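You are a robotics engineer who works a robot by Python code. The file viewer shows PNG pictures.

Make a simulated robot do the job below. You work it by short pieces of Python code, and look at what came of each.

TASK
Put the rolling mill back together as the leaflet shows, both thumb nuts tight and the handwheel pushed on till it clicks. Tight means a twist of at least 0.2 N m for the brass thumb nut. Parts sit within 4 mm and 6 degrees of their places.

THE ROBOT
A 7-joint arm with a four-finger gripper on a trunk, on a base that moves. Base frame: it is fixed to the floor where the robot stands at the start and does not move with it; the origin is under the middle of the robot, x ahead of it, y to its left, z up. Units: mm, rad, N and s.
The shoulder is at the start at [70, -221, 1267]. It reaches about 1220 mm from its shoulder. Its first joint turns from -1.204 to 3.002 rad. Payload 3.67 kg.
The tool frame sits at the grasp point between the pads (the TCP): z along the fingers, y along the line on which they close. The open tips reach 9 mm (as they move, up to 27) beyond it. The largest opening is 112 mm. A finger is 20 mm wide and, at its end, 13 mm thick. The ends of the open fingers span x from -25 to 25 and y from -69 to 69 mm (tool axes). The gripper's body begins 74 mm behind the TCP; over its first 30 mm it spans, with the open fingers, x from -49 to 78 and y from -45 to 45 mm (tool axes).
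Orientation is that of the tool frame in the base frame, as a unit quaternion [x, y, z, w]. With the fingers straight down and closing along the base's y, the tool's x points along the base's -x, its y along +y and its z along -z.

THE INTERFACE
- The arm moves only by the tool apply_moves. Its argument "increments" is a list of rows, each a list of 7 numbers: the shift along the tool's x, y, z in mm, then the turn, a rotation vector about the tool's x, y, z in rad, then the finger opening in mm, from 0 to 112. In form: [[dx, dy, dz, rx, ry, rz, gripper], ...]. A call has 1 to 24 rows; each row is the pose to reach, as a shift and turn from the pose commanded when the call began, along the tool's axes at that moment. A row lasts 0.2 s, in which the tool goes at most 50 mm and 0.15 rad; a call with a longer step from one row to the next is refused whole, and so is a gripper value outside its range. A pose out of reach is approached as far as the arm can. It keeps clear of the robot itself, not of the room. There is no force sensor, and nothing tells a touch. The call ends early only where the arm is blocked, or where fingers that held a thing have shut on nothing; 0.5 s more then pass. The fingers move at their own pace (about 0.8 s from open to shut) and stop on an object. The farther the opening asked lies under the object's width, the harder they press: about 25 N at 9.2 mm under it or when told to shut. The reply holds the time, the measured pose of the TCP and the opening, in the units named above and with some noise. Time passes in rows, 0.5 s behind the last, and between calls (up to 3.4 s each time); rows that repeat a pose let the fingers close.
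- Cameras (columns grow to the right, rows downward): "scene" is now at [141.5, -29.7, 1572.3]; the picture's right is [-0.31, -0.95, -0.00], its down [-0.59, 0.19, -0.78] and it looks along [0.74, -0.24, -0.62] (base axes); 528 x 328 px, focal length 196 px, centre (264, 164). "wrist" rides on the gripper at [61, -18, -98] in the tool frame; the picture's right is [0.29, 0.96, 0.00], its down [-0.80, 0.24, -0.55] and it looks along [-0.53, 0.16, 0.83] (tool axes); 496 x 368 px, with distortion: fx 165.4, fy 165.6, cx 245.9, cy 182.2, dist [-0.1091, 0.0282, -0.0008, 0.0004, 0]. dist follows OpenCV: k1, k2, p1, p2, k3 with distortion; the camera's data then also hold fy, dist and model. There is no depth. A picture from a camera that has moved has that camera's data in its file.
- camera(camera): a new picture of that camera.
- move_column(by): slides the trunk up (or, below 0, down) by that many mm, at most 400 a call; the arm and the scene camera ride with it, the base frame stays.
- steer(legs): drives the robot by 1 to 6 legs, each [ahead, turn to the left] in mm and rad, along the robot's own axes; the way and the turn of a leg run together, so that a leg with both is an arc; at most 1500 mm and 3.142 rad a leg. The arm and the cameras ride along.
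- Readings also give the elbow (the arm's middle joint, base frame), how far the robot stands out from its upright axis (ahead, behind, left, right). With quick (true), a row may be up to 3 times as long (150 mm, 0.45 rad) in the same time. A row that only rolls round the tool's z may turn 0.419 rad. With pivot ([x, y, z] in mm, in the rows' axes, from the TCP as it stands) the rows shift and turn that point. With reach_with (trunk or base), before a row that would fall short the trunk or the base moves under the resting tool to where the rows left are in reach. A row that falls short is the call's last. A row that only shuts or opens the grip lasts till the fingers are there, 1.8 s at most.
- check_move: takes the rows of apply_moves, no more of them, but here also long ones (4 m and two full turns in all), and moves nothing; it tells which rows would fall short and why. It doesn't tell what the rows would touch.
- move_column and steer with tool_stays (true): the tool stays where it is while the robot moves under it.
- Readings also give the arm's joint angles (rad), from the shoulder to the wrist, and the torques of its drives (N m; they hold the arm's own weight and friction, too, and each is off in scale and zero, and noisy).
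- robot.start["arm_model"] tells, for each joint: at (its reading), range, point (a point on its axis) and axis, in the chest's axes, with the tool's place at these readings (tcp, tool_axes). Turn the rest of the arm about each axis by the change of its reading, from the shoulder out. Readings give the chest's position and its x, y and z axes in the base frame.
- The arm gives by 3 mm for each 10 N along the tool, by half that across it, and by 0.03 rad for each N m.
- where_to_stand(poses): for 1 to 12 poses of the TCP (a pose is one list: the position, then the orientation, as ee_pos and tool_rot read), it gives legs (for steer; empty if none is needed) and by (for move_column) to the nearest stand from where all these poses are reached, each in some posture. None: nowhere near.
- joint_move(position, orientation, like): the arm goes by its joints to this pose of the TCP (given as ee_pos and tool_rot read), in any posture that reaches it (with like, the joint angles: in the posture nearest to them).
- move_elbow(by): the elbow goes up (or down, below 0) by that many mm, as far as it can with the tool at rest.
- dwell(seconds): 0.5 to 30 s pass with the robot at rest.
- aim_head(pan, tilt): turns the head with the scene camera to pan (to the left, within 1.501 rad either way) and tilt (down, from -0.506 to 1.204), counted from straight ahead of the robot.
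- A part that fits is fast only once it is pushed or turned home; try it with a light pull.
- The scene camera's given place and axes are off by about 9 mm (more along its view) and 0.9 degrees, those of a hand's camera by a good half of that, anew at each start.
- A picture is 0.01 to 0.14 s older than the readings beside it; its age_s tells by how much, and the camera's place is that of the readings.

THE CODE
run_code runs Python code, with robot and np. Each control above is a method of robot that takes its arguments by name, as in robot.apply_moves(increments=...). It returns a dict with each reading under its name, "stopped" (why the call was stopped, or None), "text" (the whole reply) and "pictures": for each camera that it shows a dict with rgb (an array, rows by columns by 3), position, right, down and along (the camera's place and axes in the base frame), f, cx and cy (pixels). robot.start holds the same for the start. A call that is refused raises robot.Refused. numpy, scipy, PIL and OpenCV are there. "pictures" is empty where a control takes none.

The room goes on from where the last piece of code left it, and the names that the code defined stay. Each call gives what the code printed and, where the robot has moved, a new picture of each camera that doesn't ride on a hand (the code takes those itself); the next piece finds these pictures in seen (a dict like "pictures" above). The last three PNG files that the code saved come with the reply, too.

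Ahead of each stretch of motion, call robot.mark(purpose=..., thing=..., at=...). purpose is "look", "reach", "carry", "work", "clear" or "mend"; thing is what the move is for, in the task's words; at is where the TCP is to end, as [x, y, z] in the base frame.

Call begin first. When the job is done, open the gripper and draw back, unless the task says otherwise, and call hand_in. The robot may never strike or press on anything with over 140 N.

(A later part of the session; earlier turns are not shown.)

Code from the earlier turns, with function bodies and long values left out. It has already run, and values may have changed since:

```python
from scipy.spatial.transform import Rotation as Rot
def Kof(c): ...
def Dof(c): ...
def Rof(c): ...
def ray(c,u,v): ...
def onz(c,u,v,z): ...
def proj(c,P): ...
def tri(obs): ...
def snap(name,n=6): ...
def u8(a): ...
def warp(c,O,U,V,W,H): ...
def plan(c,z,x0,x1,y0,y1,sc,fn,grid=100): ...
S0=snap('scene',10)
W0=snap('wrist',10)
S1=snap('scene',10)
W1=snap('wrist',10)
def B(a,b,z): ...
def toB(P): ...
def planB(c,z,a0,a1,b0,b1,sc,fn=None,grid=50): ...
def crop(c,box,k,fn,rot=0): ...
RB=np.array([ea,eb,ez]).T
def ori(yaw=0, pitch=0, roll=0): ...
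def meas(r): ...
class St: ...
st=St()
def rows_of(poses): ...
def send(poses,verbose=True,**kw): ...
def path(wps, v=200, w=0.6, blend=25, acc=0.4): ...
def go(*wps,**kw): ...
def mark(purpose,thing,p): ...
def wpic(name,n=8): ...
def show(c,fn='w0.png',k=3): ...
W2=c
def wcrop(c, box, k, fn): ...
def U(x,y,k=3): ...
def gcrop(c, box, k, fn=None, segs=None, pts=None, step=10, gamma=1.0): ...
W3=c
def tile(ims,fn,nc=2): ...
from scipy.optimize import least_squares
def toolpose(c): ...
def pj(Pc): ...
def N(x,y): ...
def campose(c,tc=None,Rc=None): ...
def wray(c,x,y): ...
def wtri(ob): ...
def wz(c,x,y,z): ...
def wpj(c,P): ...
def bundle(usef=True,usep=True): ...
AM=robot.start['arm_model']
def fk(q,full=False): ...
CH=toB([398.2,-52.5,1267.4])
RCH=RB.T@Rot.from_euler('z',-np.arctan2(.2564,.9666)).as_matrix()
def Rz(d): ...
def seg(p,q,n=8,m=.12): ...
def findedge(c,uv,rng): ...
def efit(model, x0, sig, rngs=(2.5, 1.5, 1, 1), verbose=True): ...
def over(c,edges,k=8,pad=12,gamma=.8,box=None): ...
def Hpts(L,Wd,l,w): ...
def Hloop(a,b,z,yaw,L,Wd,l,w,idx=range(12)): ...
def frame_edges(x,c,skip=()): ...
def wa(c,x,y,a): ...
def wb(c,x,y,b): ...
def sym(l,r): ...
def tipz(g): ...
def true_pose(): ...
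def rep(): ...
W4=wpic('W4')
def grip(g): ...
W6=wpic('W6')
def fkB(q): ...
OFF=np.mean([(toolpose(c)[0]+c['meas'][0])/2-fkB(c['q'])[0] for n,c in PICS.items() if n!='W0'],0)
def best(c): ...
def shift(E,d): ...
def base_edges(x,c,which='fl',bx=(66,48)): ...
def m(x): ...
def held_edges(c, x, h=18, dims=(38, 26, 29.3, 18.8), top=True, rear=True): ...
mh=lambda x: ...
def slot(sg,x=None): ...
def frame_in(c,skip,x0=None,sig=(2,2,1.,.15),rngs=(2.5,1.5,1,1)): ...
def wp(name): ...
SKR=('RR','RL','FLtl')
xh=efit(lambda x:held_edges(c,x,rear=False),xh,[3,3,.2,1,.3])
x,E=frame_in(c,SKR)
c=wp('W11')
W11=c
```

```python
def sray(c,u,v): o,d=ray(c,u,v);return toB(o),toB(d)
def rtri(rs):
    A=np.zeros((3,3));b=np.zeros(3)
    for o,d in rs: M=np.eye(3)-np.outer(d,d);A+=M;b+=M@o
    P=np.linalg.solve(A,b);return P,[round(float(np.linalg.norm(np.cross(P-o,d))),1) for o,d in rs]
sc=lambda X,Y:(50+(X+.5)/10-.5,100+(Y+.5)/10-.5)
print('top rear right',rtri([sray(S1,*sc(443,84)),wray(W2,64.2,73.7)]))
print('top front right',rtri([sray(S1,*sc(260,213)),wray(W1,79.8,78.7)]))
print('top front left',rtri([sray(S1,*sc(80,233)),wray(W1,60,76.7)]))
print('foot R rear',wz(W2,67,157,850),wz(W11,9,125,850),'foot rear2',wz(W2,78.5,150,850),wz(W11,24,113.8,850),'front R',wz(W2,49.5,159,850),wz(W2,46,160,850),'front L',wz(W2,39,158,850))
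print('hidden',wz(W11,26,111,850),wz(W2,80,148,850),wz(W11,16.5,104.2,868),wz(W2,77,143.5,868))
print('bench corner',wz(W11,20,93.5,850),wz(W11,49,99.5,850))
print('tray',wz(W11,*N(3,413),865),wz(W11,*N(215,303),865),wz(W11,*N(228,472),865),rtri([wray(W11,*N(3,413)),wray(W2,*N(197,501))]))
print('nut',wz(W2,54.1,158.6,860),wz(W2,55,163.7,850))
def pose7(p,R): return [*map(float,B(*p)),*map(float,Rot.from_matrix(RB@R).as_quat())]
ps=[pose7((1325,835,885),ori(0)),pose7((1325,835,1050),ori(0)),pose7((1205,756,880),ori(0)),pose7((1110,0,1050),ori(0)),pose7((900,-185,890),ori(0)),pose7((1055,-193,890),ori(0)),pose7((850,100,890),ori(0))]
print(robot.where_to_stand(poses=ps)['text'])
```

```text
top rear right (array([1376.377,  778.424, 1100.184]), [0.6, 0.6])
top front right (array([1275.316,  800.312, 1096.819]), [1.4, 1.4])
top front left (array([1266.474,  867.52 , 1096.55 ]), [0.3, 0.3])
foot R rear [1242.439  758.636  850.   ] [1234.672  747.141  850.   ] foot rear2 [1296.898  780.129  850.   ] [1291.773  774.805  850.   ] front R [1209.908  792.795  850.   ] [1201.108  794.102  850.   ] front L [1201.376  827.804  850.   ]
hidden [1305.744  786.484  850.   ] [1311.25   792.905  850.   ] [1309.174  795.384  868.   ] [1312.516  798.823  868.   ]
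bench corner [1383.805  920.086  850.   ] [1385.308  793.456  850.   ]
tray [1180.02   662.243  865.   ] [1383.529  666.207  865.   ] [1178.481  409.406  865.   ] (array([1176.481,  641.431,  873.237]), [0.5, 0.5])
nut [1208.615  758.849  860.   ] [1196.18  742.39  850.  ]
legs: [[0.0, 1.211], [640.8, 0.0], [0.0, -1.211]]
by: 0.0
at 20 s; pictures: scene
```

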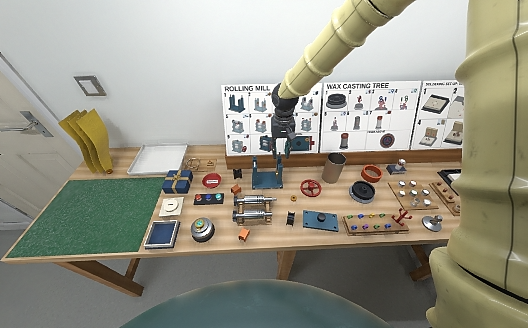

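```python
LO,HI=np.array(AM['range']).T
def ik(p,R,ch,hd,q0=None,wq=.3):
    Rc=Rz(hd);pl=Rc.T@(np.array(p,float)-ch);Rl=Rc.T@R;q0=np.array(q0 if q0 is not None else [2.3,.2,.3,1.7,-.3,-.6,.5])
    def f(q):
        P,Rt=fk(q);return np.r_[P-pl,300*Rot.from_matrix(Rt@Rl.T).as_rotvec(),wq*(q-q0),20*np.maximum(0,q-HI+.12),20*np.maximum(0,LO+.12-q)]
    s=least_squares(f,np.clip(q0,LO+.01,HI-.01),bounds=(LO,HI));return s.x,np.linalg.norm(s.fun[:6]),Rc@fk(s.x,True)[2][3]+ch
tests={'hid v':((1322,805,885),ori(0)),'hid t':((1322,790,880),ori(0,0,40)),'nut':((1205,752,880),ori(0)),'mill':((1110,0,1000),ori(0)),'cap':((900,-185,890),ori(0)),'cu':((850,95,890),ori(-25)),'hw':((1055,-193,890),ori(0)),'hw on':((1110,-120,915),ori(90,0,50))}
for a,b,hd in((470,480,15),(450,460,25),(440,430,35)):
    print(a,b,hd)
    for k,(p,R) in tests.items():
        q,e,el=ik(p,R,np.array([a,b,1267.]),hd);print('  ',k,q.round(2),round(e,1),el.round())
for u,v in((440,185),(400,207),(490,155)): print(toB(onz(W0,u,v,0)))
print('stool',toB(onz(W0,448,130,0)),'legs',toB(onz(S0,270,263,0)),toB(onz(S0,146,268,0)))
print('base',wz(W3,*N(600,900),300),wz(W3,*N(600,900),150))
```

```text
470 480 15
   hid v [ 1.88 -0.25  0.29  1.02 -0.26 -0.88  0.76] 0.0 [1031.  544. 1387.]
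   hid t [ 1.76  0.23  0.73  1.3  -0.17 -0.4   0.31] 0.0 [1110.  326. 1338.]
   nut [ 2.08 -0.26  0.29  1.49 -0.23 -0.59  0.82] 0.0 [ 995.  541. 1480.]
   mill [ 2.74  0.63 -0.56  2.03 -0.58 -0.49 -0.  ] 0.0 [ 858.   20. 1631.]
   cap [ 2.85  0.84 -1.11  2.05 -0.25 -0.22 -0.76] 0.0 [ 806.  -82. 1572.]
   cu [ 2.11  0.21 -0.77  2.51 -1.17  0.62  1.16] 22.0 [1060.  272. 1502.]
   hw [ 2.75  0.92 -0.8   1.8  -0.57 -0.45 -0.34] 0.0 [ 837.  -95. 1529.]
   hw on [ 2.85  1.24 -0.68  1.44  0.02 -1.21 -2.38] 0.0 [ 792. -179. 1401.]
450 460 25
   hid v [ 1.9  -0.08  0.23  1.08 -0.25 -0.84  0.76] 0.0 [1039.  548. 1399.]
   hid t [ 1.79  0.41  0.68  1.34 -0.17 -0.37  0.31] 0.0 [1121.  325. 1345.]
   nut [ 2.08 -0.12  0.2   1.52 -0.21 -0.57  0.82] 0.0 [1002.  548. 1487.]
   mill [ 2.85  0.65 -0.8   2.05 -0.47 -0.45 -0.11] 0.0 [ 875.   43. 1640.]
   cap [ 2.85  0.84 -1.34  2.06  0.53 -0.24 -1.5 ] 0.0 [ 872.  -42. 1570.]
   cu [ 2.07  0.33 -0.89  2.51 -1.2   0.7   1.19] 27.1 [1084.  294. 1476.]
   hw [ 2.85  0.92 -1.08  1.81 -0.26 -0.4  -0.61] 0.0 [ 881.  -61. 1540.]
   hw on [ 2.85  1.14 -1.03  1.46  0.36 -1.25 -2.65] 0.0 [ 878. -120. 1444.]
440 430 35
   hid v [ 1.92  0.07  0.16  1.14 -0.24 -0.81  0.77] 0.0 [1050.  552. 1413.]
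   hid t [ 1.83  0.58  0.62  1.39 -0.17 -0.34  0.32] 0.0 [1137.  322. 1352.]
   nut [ 2.09  0.02  0.11  1.57 -0.2  -0.54  0.82] 0.0 [1011.  554. 1495.]
   mill [ 2.85  0.61 -1.05  2.09 -0.06 -0.39 -0.48] 0.0 [ 921.  101. 1652.]
   cap [ 2.18  0.83 -1.35  2.08 -1.64  0.79  0.92] 0.0 [1080.  110. 1447.]
   cu [ 1.98  0.45 -1.    2.51 -1.23  0.83  1.23] 37.1 [1118.  325. 1429.]
   hw [ 2.85  0.91 -1.34  1.84  0.29 -0.38 -1.09] 0.0 [ 948.  -12. 1544.]
   hw on [ 2.85  1.11 -1.33  1.49  0.6  -1.33 -2.85] 0.0 [ 955.  -68. 1455.]
[ 159.404 2478.415    0.   ]
[ 573.007 2394.303    0.   ]
[-228.244 2463.337    0.   ]
stool [-145.448 1884.376    0.   ] legs [861.059 -75.448   0.   ] [871.681 882.83    0.   ]
base [698.528  91.535 300.   ] [679.38  125.399 150.   ]
at 20 s; pictures: none, as the robot has not moved
```

```python
mark('reach','second brass bearing block',(1160,590,1110))
r=go(((1110,-40,1110),ori(25),56,200))
def rebase(r):
    # carry the commanded pose along with the base
    global CH,RCH
    x,y,h=r['robot x, y, heading'];ax=np.array(r['chest axes']);Rn=RB.T@Rz(np.degrees(np.arctan2(ax[0][1],ax[0][0])))
    f,R=fk(r['joint angles']);mp,mR=meas(r);cn=(toB(r['chest position'])+(mp-OFF-Rn@f)+(true_pose()[0]-OFF-Rn@f))/3
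    st.p=cn+Rn@RCH.T@(st.p-CH);st.R=Rn@RCH.T@st.R;CH,RCH=cn,Rn;st.r=r;print('chest',CH,'cmd',st.p,'meas',mp,np.degrees(Rot.from_matrix(mR@st.R.T).as_rotvec()))
r=robot.steer(legs=[[0,1.63],[315,0],[130,-1.33]]);print(r['text']);rebase(r)
c=W12=wp('W12');show(c)
S2=snap('scene');crop(S2,(130,60,330,220),6,'s0.png')
```

```text
t 21.4 cmd [1110.  -40. 1110.] err [-0.282  1.207  2.1  ] rot [-0.029 -0.255 -0.119] open 56.2 
  q [2.457, 0.223, 0.461, 1.861, -0.644, -0.813, 0.288] tau [40.62, -3.0, 8.29, -10.4, 0.3, 0.65, -0.01]
clock: 30.9
ee_pos: [1287.0, 241.9, 1111.7]
tool_rot: [-0.209, 0.978, 0.0, 0.001]
opening: 56.2
joint angles: [2.456, 0.222, 0.459, 1.861, -0.641, -0.812, 0.286]
joint torques: [41.53, -3.15, 9.15, -9.48, 0.35, 0.51, -0.07]
elbow: [991.5, 19.4, 1638.2]
trunk travel left (down, up): [-714.0, 126.0]
robot x, y, heading: [574.9, 343.8, -0.008]
stands out: [782.0, 280.0, 300.0, 402.0]
chest position: [576.0, 343.4, 1266.6]
chest axes: [[0.9999, -0.0106, -0.0002], [0.0106, 0.9999, 0.0], [0.0002, 0.0, 1.0]]
head pan, tilt: [-0.052, 0.799]
chest [ 468.279  480.766 1267.138] cmd [1180.922  566.374 1109.738] meas [1180.424  566.994 1111.7  ] [ 0.052 -0.102 -0.112]
W12 tool [1180.733  566.841 1111.151] err [-0.19   0.467  1.413] rot [-0.008 -0.124 -0.081]
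at 31 s; pictures: scene, w0.png, s0.png
```

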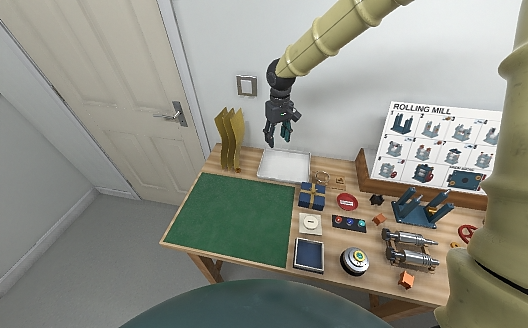

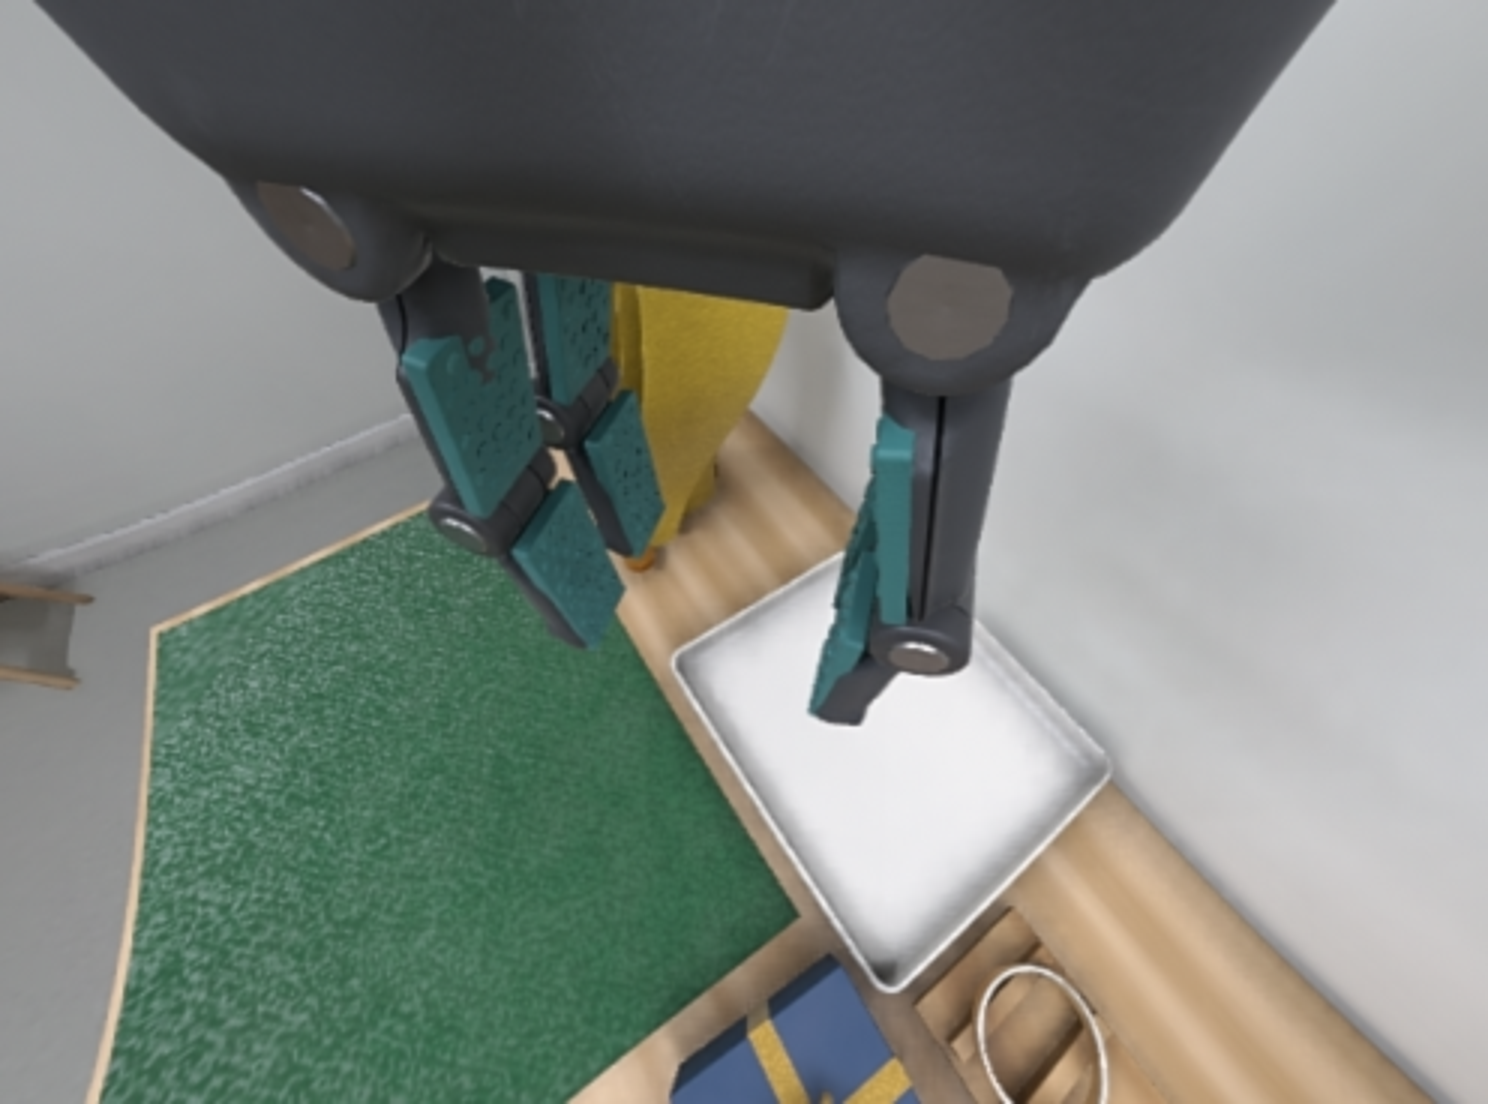

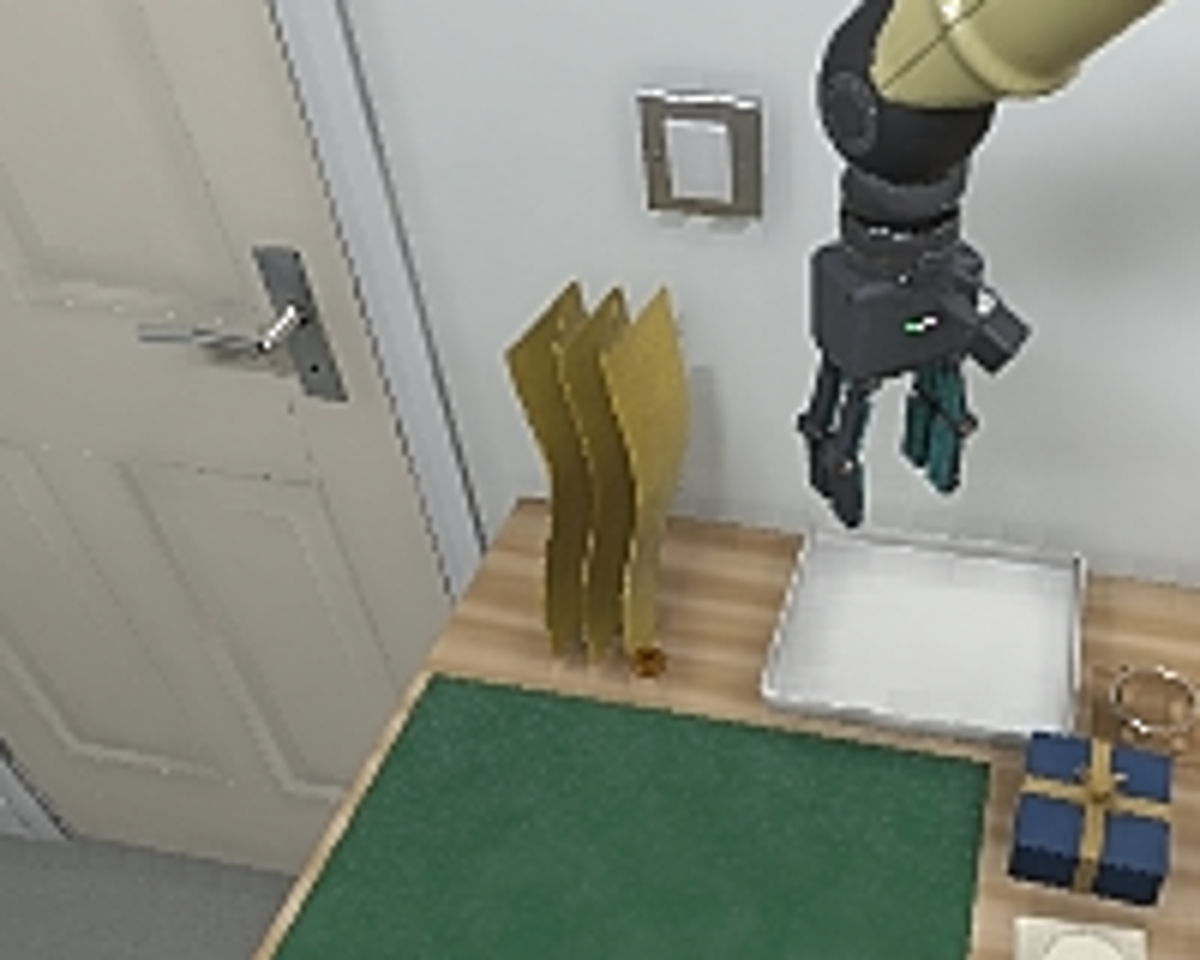

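```python
print('bench back',wz(W12,*N(748,410),850),wz(W12,*N(855,515),850),wz(W12,*N(1300,970),850),'tray',wz(W12,*N(671,657),872),wz(W12,*N(1110,767),872))
pp=path([((1295,650,975),ori(90,0,25),56)],v=180);print(robot.check_move(increments=rows_of(pp))['text'])
mark('reach','second brass bearing block',(1295,650,975))
r=send(pp);print(r['elbow'])
c=W13=wp('W13');show(c)
```

```text
bench back [1386.228  855.307  850.   ] [1386.362  683.1    850.   ] [1386.235  274.613  850.   ] tray [1178.669  649.73   872.   ] [1377.185  415.066  872.   ]
every row is in reach
t 33.5 cmd [1295.  650.  975.] err [ 0.318 -1.05   1.7  ] rot [-0.108  0.049 -0.299] open 56.2 
  q [1.948, 0.456, 0.803, 1.567, -0.857, -0.644, -0.667] tau [51.02, -4.17, 15.83, -5.92, 0.46, 1.08, -0.16]
[1093.8, -87.8, 1421.1]
W13 tool [1296.039  648.714  976.919] err [ 1.039 -1.286  1.919] rot [-0.141  0.008 -0.304]
at 34 s; pictures: scene, w0.png
```

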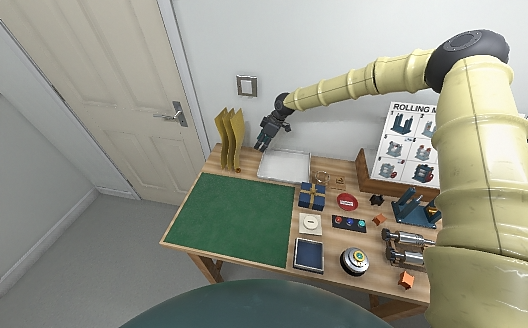

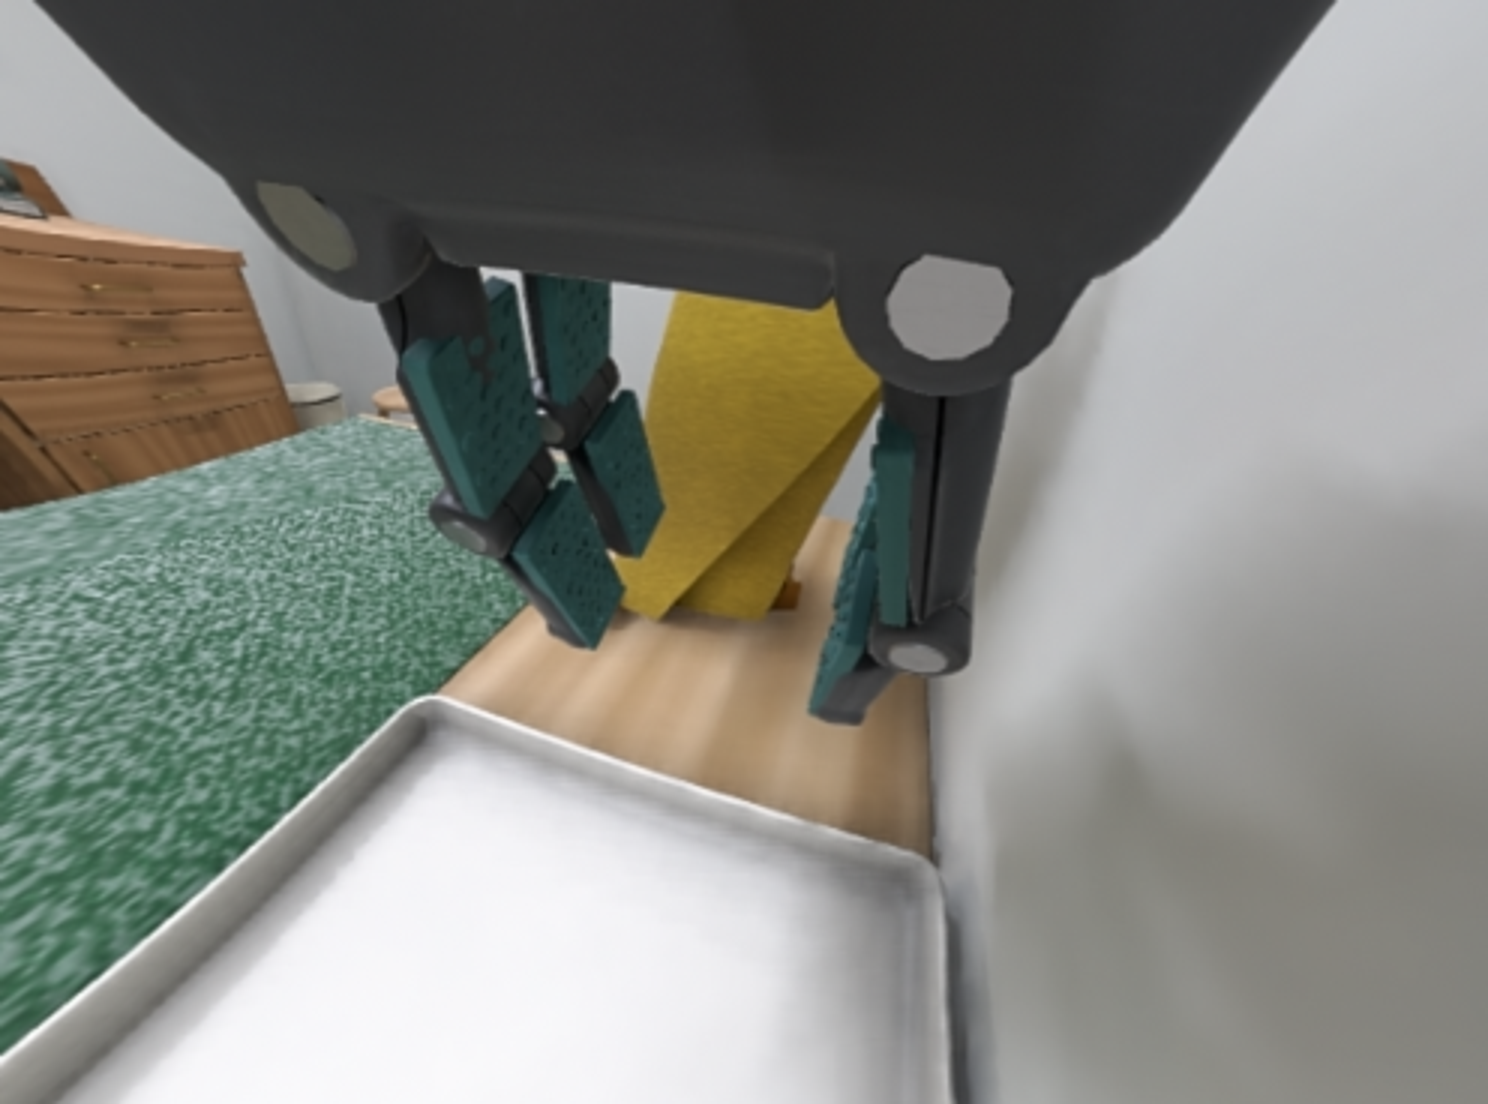

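```python
tile([gcrop(W13,(190,90,305,220),8,gamma=.8),gcrop(W12,(195,90,275,200),8,gamma=.8)],'w0.png')
crop(S2,(205,100,255,180),14,'s0.png')
for nm,xy in(('p1 rear',N(660,620)),('p2 rear',N(763,620)),('p2 front',N(678,605)),('blk',N(797,609)),('blk',N(775,608))): print(nm,wz(W13,*xy,850))
print(wz(W13,*N(802,583),868),wz(W13,*N(795,565),868))
```

```text
p1 rear [1237.945  755.317  850.   ]
p2 rear [1293.002  778.426  850.   ]
p2 front [1242.405  771.859  850.   ]
blk [1310.328  796.676  850.   ]
blk [1297.338  792.243  850.   ]
[1309.765  799.099  868.   ] [1302.389  816.496  868.   ]
at 34 s; pictures: w0.png, s0.png
```

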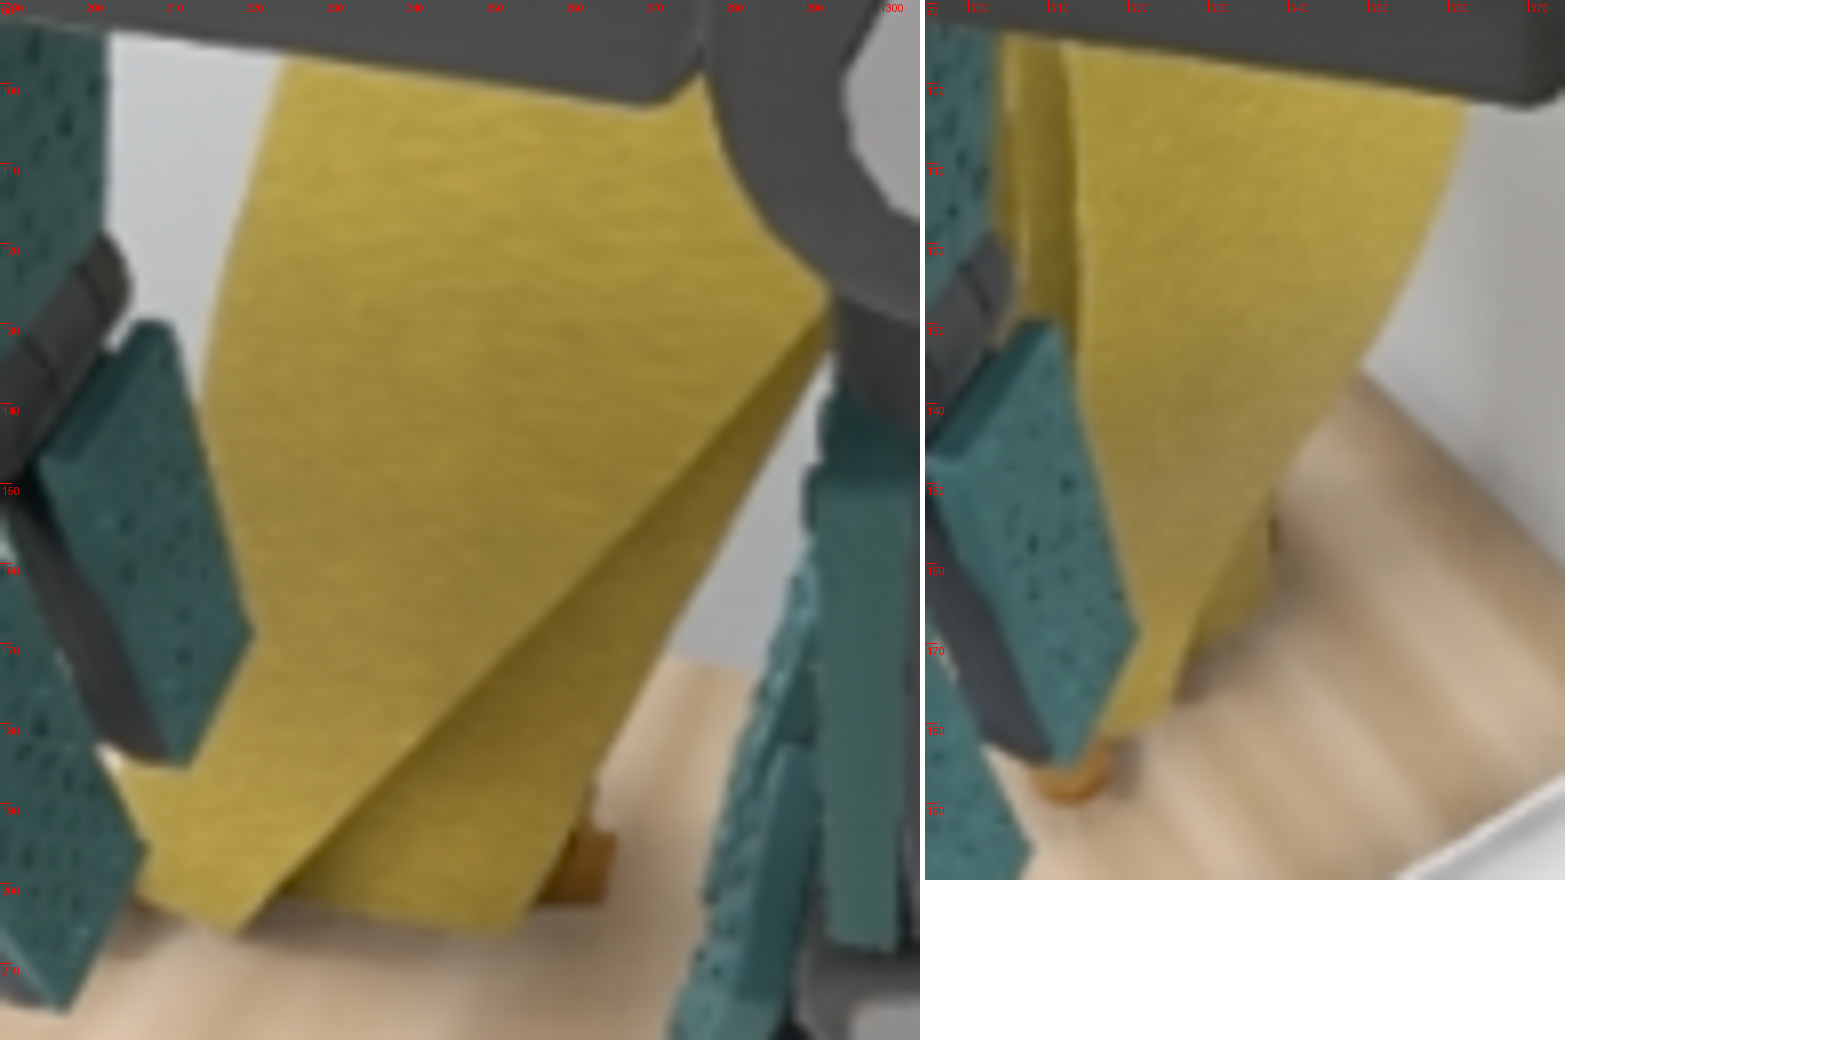

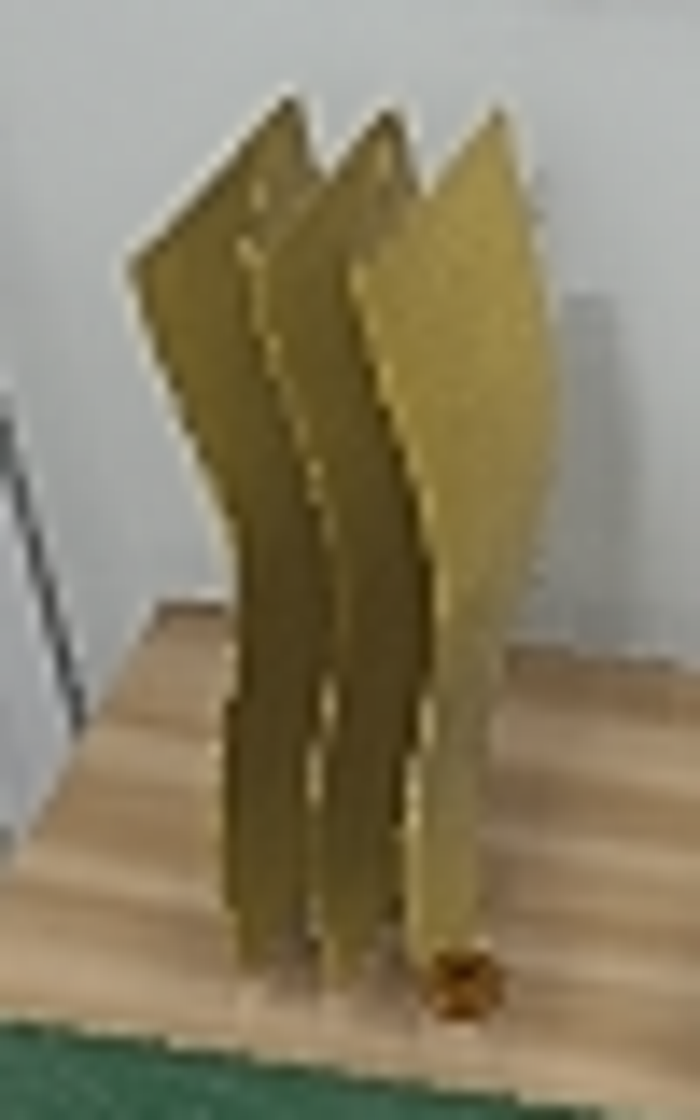

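```python
print(proj(S0,[B(1205,752,858),B(1295,805,860)]))
S3=snap('scene',12)
def scrop(c,box,k,gamma=.8):
    c2=dict(rgb=c['rgb'][::-1,::-1]);return gcrop(c2,box,k,gamma=gamma)
tile([scrop(S0,(80,80,150,160),8),scrop(S1,(55,100,125,180),8),scrop(S3,(195,100,265,180),8)],'s0.png',3)
tile([gcrop(W3,(0,0,80,75),9,gamma=.8),gcrop(W4,(0,0,50,50),13,gamma=.8),gcrop(W2,(15,110,95,175),9,gamma=.7),gcrop(W6,(0,80,50,130),12,gamma=.7)],'w0.png')
```

```text
[[138.3   151.424]
 [136.105 143.68 ]]
at 34 s; pictures: s0.png, w0.png
```

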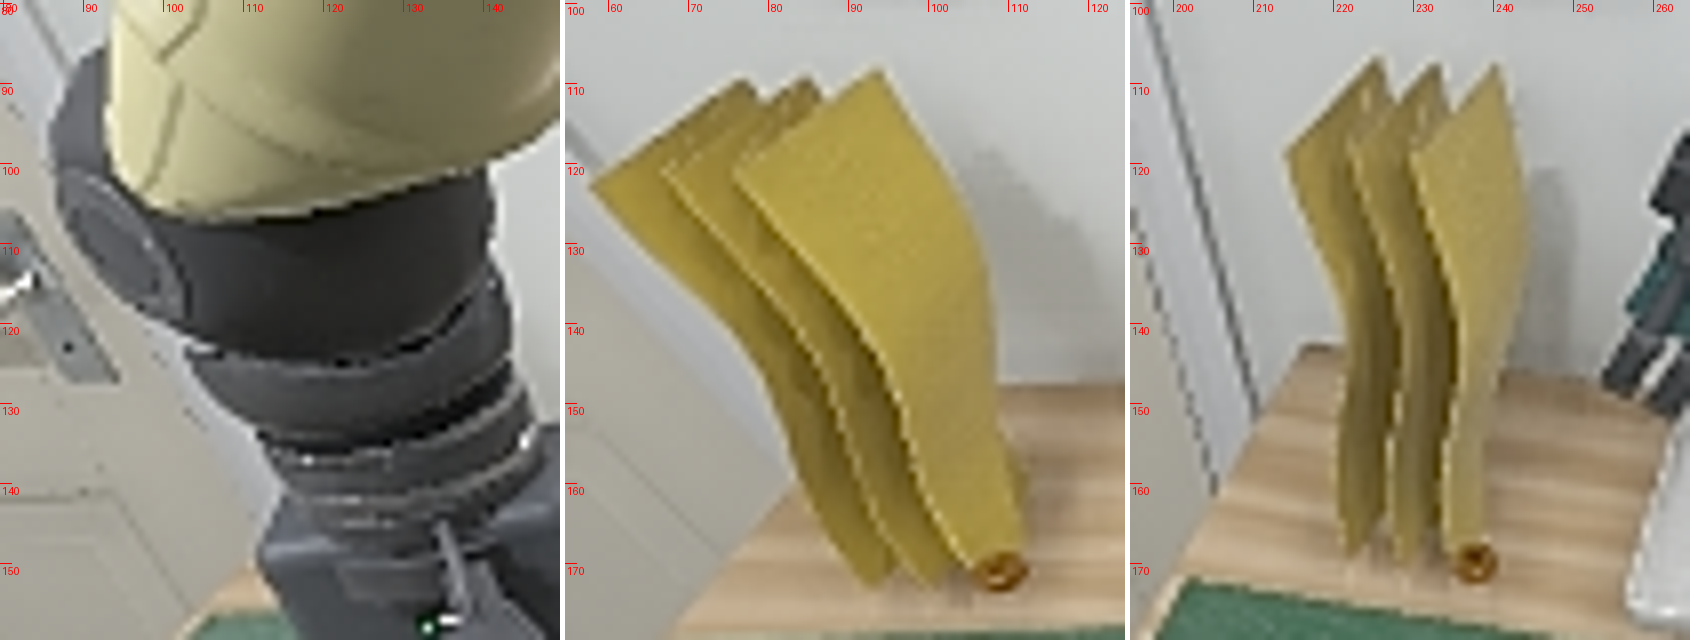

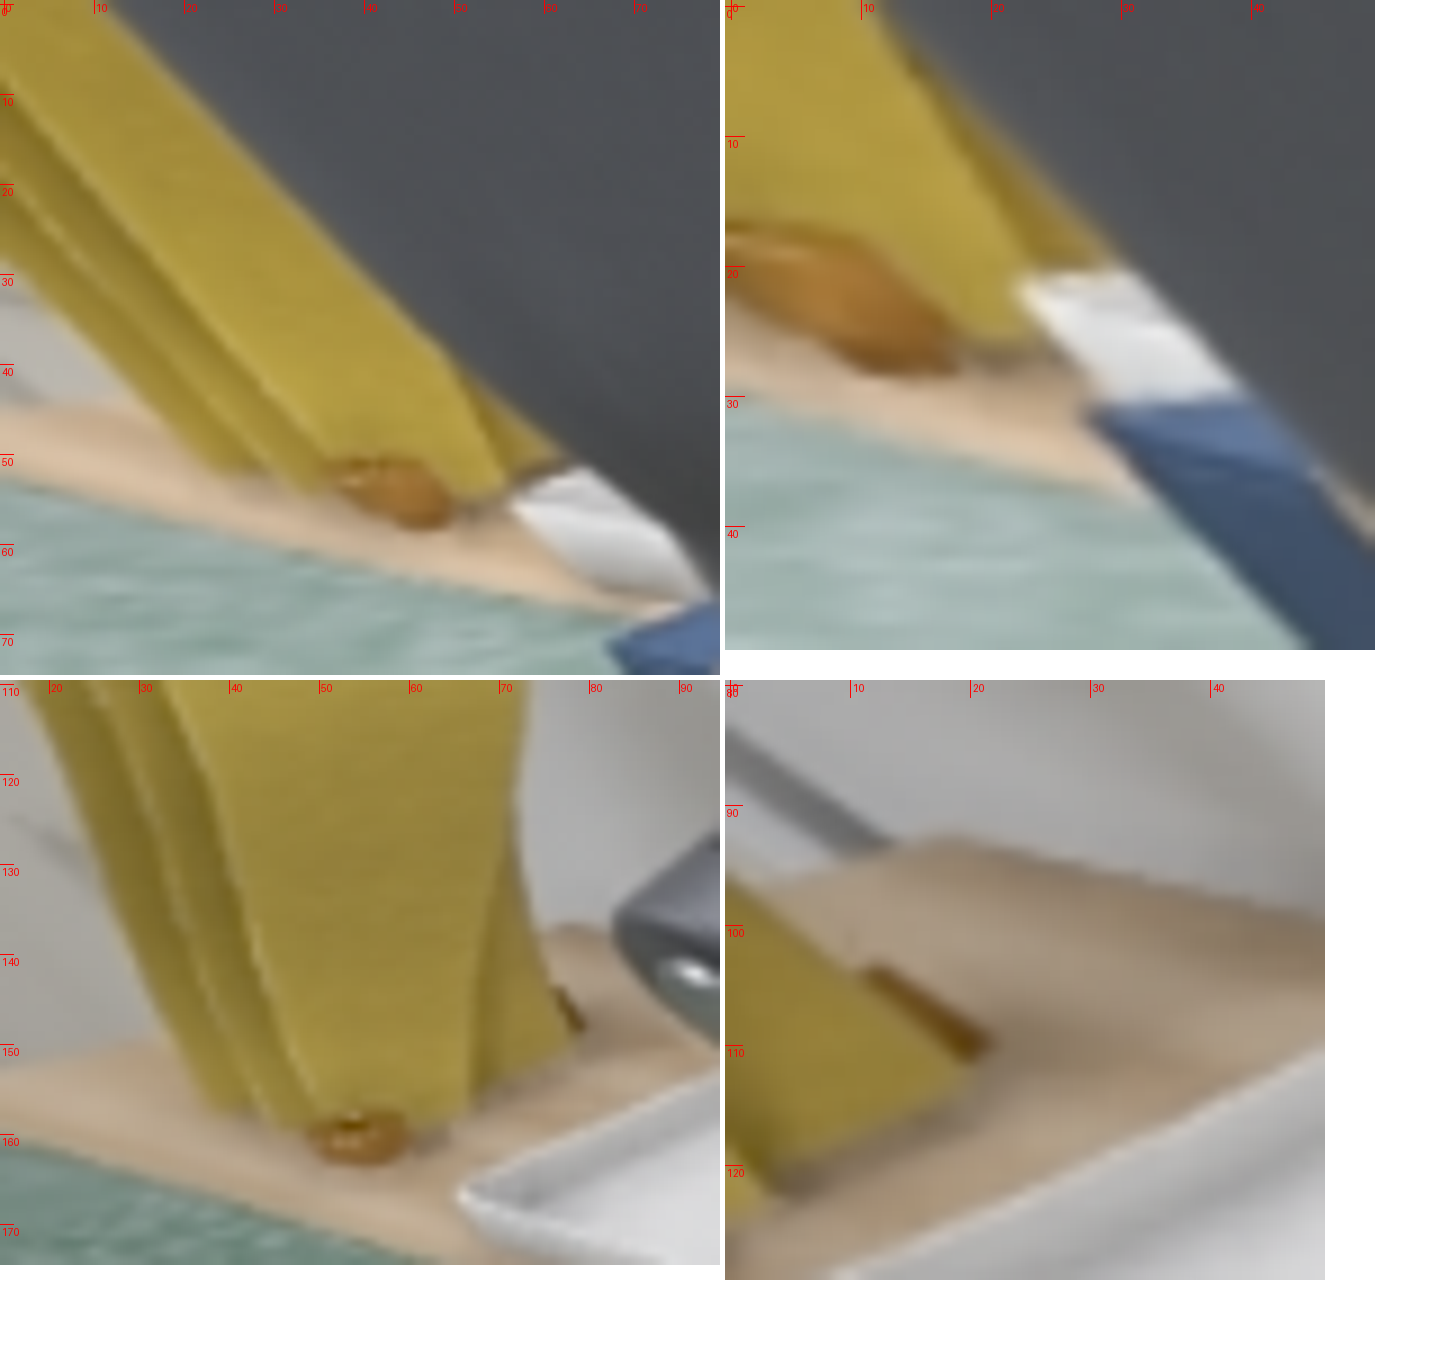

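```python
print('p1 rear',rtri([wray(W13,217.3,206.7),wray(W2,66.8,157),wray(W12,225.3,179.3),wray(W3,55.5,53.5),wray(W11,9,125)]))
print('p2 rear',rtri([wray(W13,253,206.7),wray(W2,78.5,150.3),wray(W12,238,164),wray(W11,24,113.8)]))
print('block corner',rtri([wray(W13,264,202.6),wray(W2,80,148),wray(W11,26,111)]),rtri([wray(W13,265.6,193.5),wray(W2,77.5,143.5),wray(W11,17.2,104.2)]))
# scene camera offsets from known landmarks
print(proj(S3,[B(1205,752,862),B(1178.7,648,872),B(1386,920,850),B(1086.5,50.3,1005)]),proj(S1,[B(1205,752,862),B(1178.7,648,872),B(1386,920,850),B(1086.5,50.3,1005)]))
def curve(rayA,ptsA,rayB,ptsB):
    ptsB=np.array(ptsB,float);t=np.linspace(0,len(ptsB)-1,300);pb=np.c_[np.interp(t,range(len(ptsB)),ptsB[:,0]),np.interp(t,range(len(ptsB)),ptsB[:,1])];rb=[rayB(*p) for p in pb]
    for p in ptsA:
        ra=rayA(*p);o=[rtri([ra,q]) for q in rb];i=np.argmin([k[1][0] for k in o]);print('  ',o[i][0].round(),o[i][1])
print('rear edge 1');curve(lambda x,y:wray(W2,x,y),[(64.2,73.7),(69,85),(72.5,97),(73.4,108),(71.8,122),(69.5,135),(67.5,146),(66.8,157)],lambda x,y:sray(S3,x,y),[(240.5,107.3),(243,117),(244.6,127),(243.5,134),(240.5,145),(238.8,156),(238.5,167)])
print('rear edge 1 w');curve(lambda x,y:wray(W13,x,y),[(291,127.5),(270,151),(250,171.5),(232,190)],lambda x,y:wray(W12,x,y),[(262.3,102),(256.5,120),(249,136),(239,149),(232,162),(225.3,179.3)])
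print('front edge 1');curve(lambda x,y:wray(W2,x,y),[(3,67),(16,83),(27,99),(35,115),(40.5,131),(44,146),(48.5,158)],lambda x,y:sray(S3,x,y),[(229.6,118.5),(232.8,128),(235.2,138),(235.5,148),(234.2,158),(234.2,168)])
```

```text
p1 rear (array([1236.438,  750.415,  851.982]), [0.8, 2.7, 2.4, 2.9, 3.2])
p2 rear (array([1292.857,  774.922,  851.143]), [1.1, 1.0, 1.5, 1.6])
block corner (array([1308.89 ,  793.184,  849.769]), [2.0, 2.3, 2.3]) (array([1308.888,  791.475,  870.669]), [2.8, 1.5, 1.9])
[[239.628 170.068]
 [259.521 176.044]
 [220.125 143.727]
 [425.524 197.369]] [[110.667 170.966]
 [129.469 172.88 ]
 [ 96.698 148.96 ]
 [256.805 162.442]]
rear edge 1
   [1374.  775. 1100.] [1.0, 1.0]
   [1367.  768. 1070.] [0.1, 0.1]
   [1354.  759. 1035.] [0.0, 0.0]
   [1338.  756. 1002.] [0.2, 0.2]
   [1316.  764.  957.] [0.3, 0.3]
   [1292.  772.  915.] [0.1, 0.1]
   [1269.  774.  880.] [0.0, 0.0]
   [1247.  772.  845.] [0.2, 0.2]
rear edge 1 w
   [1322.  739. 1001.] [0.1, 0.1]
   [1305.  739.  970.] [0.1, 0.1]
   [1283.  749.  932.] [0.1, 0.1]
   [1259.  750.  894.] [0.1, 0.1]
front edge 1
   [1267.  790. 1102.] [0.1, 0.1]
   [1261.  782. 1071.] [0.1, 0.1]
   [1254.  774. 1035.] [0.1, 0.1]
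   [1243.  771.  994.] [0.2, 0.2]
   [1230.  774.  947.] [0.1, 0.1]
   [1215.  778.  901.] [0.1, 0.1]
   [1208.  781.  861.] [3.9, 3.9]
at 34 s; pictures: none, as the robot has not moved
```

```python
tile([scrop(S1,(65,68,115,104),12),scrop(S3,(225,68,275,104),12)],'s0.png')
def boxpts(x0,x1,y0,y1,z0,z1,n=4): return np.array(np.meshgrid(np.linspace(x0,x1,n),np.linspace(y0,y1,n),np.linspace(z0,z1,n))).reshape(3,-1).T
def hand(g):
    jy=g/2+10.8;tz=tipz(g);jz=tz-52.4;P=[boxpts(-49,49,-45,45,-160,-78,6),boxpts(44,88,-42,4,-140,-84)]
    for sgn in(1,-1):
        P+=[boxpts(-25,25,sgn*g/2,sgn*(g/2+13),jz,tz,5),boxpts(-27,27,sgn*(jy-9),sgn*(jy+10),jz-9,jz+9)]
        for t in(.3,.6): P+=[boxpts(-27,27,sgn*(jy*t+27.5*(1-t)-9),sgn*(jy*t+27.5*(1-t)+11),jz*t-77*(1-t),jz*t-77*(1-t),3)]
    an=np.linspace(0,6.28,16)
    for z,rr in((-170,45),(-195,52),(-221,62),(-250,58)): P.append(np.c_[rr*np.cos(an),rr*np.sin(an),an*0+z])
    return np.concatenate(P)
fr=np.array([[1267,790,1102],[1261,782,1071],[1254,774,1035],[1243,768,994],[1230,770,947],[1215,772,901],[1203,770,850]]);re=np.array([[1374,775,1100],[1367,764,1070],[1350,750,1035],[1330,738,1000],[1295,742,950],[1262,750,900],[1237,751,850]])
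YEL=np.concatenate([np.array([np.interp(np.linspace(0,6,30),range(7),(fr*t+re*(1-t))[:,k]) for k in range(3)]).T for t in np.linspace(0,1,10)])
from scipy.spatial import cKDTree
YT=cKDTree(YEL);out=[]
for yaw in(90,105,120,135,150):
  for roll in(15,25,35,45):
    for pitch in(0,-10,-20):
      for z in(910,930,960):
        for b in(660,680,700,720):
          R=ori(yaw,pitch,roll);Hh=hand(56)@R.T;p=np.array([1376-Hh[:,0].max(),b,z]);H=Hh+p
          if YT.query(H)[0].min()<22 or H[:,2].min()<885: continue
          cc={'tool':(p,R)};uv=wpj(cc,[[1300,819,860],[1309,795,860]])
          if (uv[:,0]>224).all() and (uv[:,0]<274).all() and (uv[:,1]>110).all():
              o=campose(cc)[0];out.append((round(np.degrees(np.arctan2(o[0]-1293,778-o[1])),1),yaw,pitch,roll,p.round(),o.round(),uv[0].round()))
out.sort(key=lambda t:-t[0])
for o in out[:14]: print(o)
```

```text
(np.float64(19.3), 105, 0, 25, array([1313.,  700.,  930.]), array([1351.,  613.,  994.]), array([265., 184.]))
(np.float64(18.6), 105, 0, 15, array([1313.,  680.,  960.]), array([1351.,  605., 1038.]), array([273., 177.]))
(np.float64(17.4), 105, 0, 25, array([1313.,  680.,  930.]), array([1351.,  593.,  994.]), array([270., 179.]))
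(np.float64(17.4), 105, 0, 25, array([1313.,  680.,  960.]), array([1351.,  593., 1024.]), array([265., 193.]))
(np.float64(16.6), 105, 0, 35, array([1313.,  680.,  930.]), array([1351.,  583.,  978.]), array([262., 194.]))
(np.float64(16.6), 105, 0, 35, array([1313.,  680.,  960.]), array([1351.,  583., 1008.]), array([257., 209.]))
(np.float64(16.0), 105, 0, 45, array([1313.,  680.,  930.]), array([1351.,  576.,  960.]), array([255., 209.]))
(np.float64(16.0), 105, 0, 45, array([1313.,  680.,  960.]), array([1351.,  576.,  990.]), array([248., 224.]))
(np.float64(15.8), 105, 0, 25, array([1313.,  660.,  960.]), array([1351.,  573., 1024.]), array([269., 188.]))
(np.float64(15.1), 105, 0, 35, array([1313.,  660.,  930.]), array([1351.,  563.,  978.]), array([267., 190.]))
(np.float64(15.1), 105, 0, 35, array([1313.,  660.,  960.]), array([1351.,  563., 1008.]), array([261., 204.]))
(np.float64(14.7), 105, 0, 45, array([1313.,  660.,  930.]), array([1351.,  556.,  960.]), array([258., 206.]))
(np.float64(14.7), 105, 0, 45, array([1313.,  660.,  960.]), array([1351.,  556.,  990.]), array([252., 220.]))
(np.float64(14.5), 150, 0, 45, array([1279.,  660.,  960.]), array([1343.,  586., 1020.]), array([274., 251.]))
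at 34 s; pictures: s0.png
```

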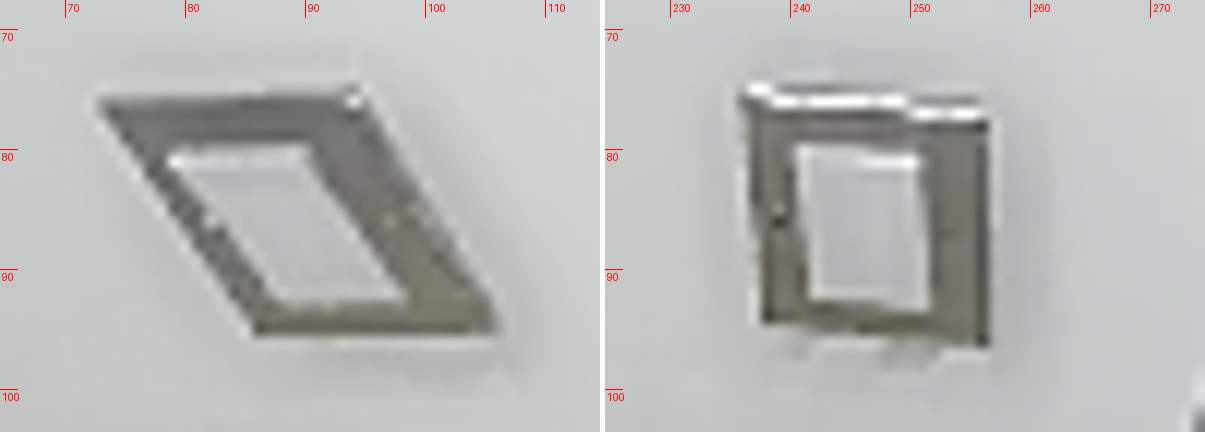

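```python
for a,b in(((72.5,75.8),(235.8,75.8)),((85.7,95.5),(237.5,94.6)),((106,95.5),(256.5,96.5))): print(rtri([sray(S1,a[0]+1.5,a[1]+.1),sray(S3,b[0]+2.0,b[1]+.3)]))
print(rtri([sray(S1,93.8+1.5,108),sray(S3,240.5+2,107.3+.3)]))
print([toB(onz(S0,u,v,0)) for u,v in((16,220),(60,215),(230,205),(330,200))])
crop(S0,(0,100,400,280),4,'s0.png')
```

```text
(array([1383.51 ,  777.244, 1237.061]), [2.0, 2.0])
(array([1383.939,  778.02 , 1154.218]), [0.6, 0.6])
(array([1384.114,  692.797, 1152.942]), [0.3, 0.3])
(array([1364.554,  762.895, 1105.039]), [0.5, 0.5])
[array([1380.907, 2293.486,    0.   ]), array([1419.267, 1921.366,    0.   ]), array([1459.557,  287.733,   -0.   ]), array([1473.339, -748.775,    0.   ])]
at 34 s; pictures: s0.png
```

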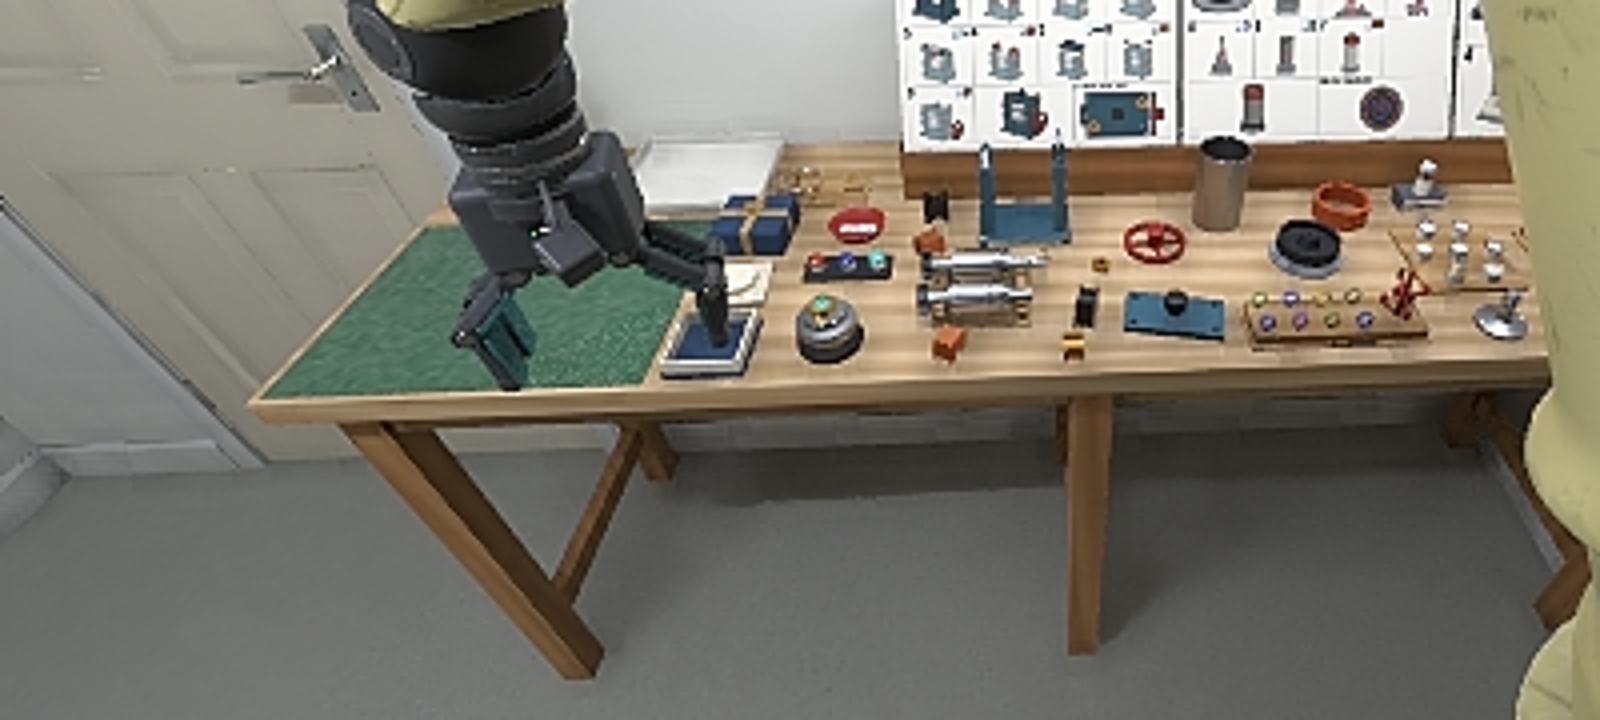

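```python
pp=path([((1311,695,925),ori(105,0,27),56)],v=90);print(robot.check_move(increments=rows_of(pp))['text'])
print([(round(YT.query(hand(56)@R.T+p)[0].min()),round((hand(56)@R.T+p)[:,0].max())) for p,R,g in pp])
mark('reach','second brass bearing block',(1311,695,925))
r=send(pp)
c=W14=wp('W14');show(c)
gcrop(c,(185,95,300,225),8,'w1.png',gamma=.7)
```

```text
every row is in reach
[(57, 1358), (51, 1360), (44, 1364), (34, 1368), (29, 1372), (28, 1374)]
t 35.2 cmd [1311.  695.  925.] err [0.872 0.32  1.   ] rot [-0.013 -0.194 -0.118] open 56.2 
  q [1.81, 0.401, 0.883, 1.45, -0.901, -0.623, -0.935] tau [54.43, -3.5, 16.92, -4.74, 0.51, 1.23, -0.08]
W14 tool [1311.773  695.545  925.923] err [0.773 0.545 0.923] rot [ 0.046 -0.2   -0.097]
at 35 s; pictures: scene, w0.png, w1.png
```

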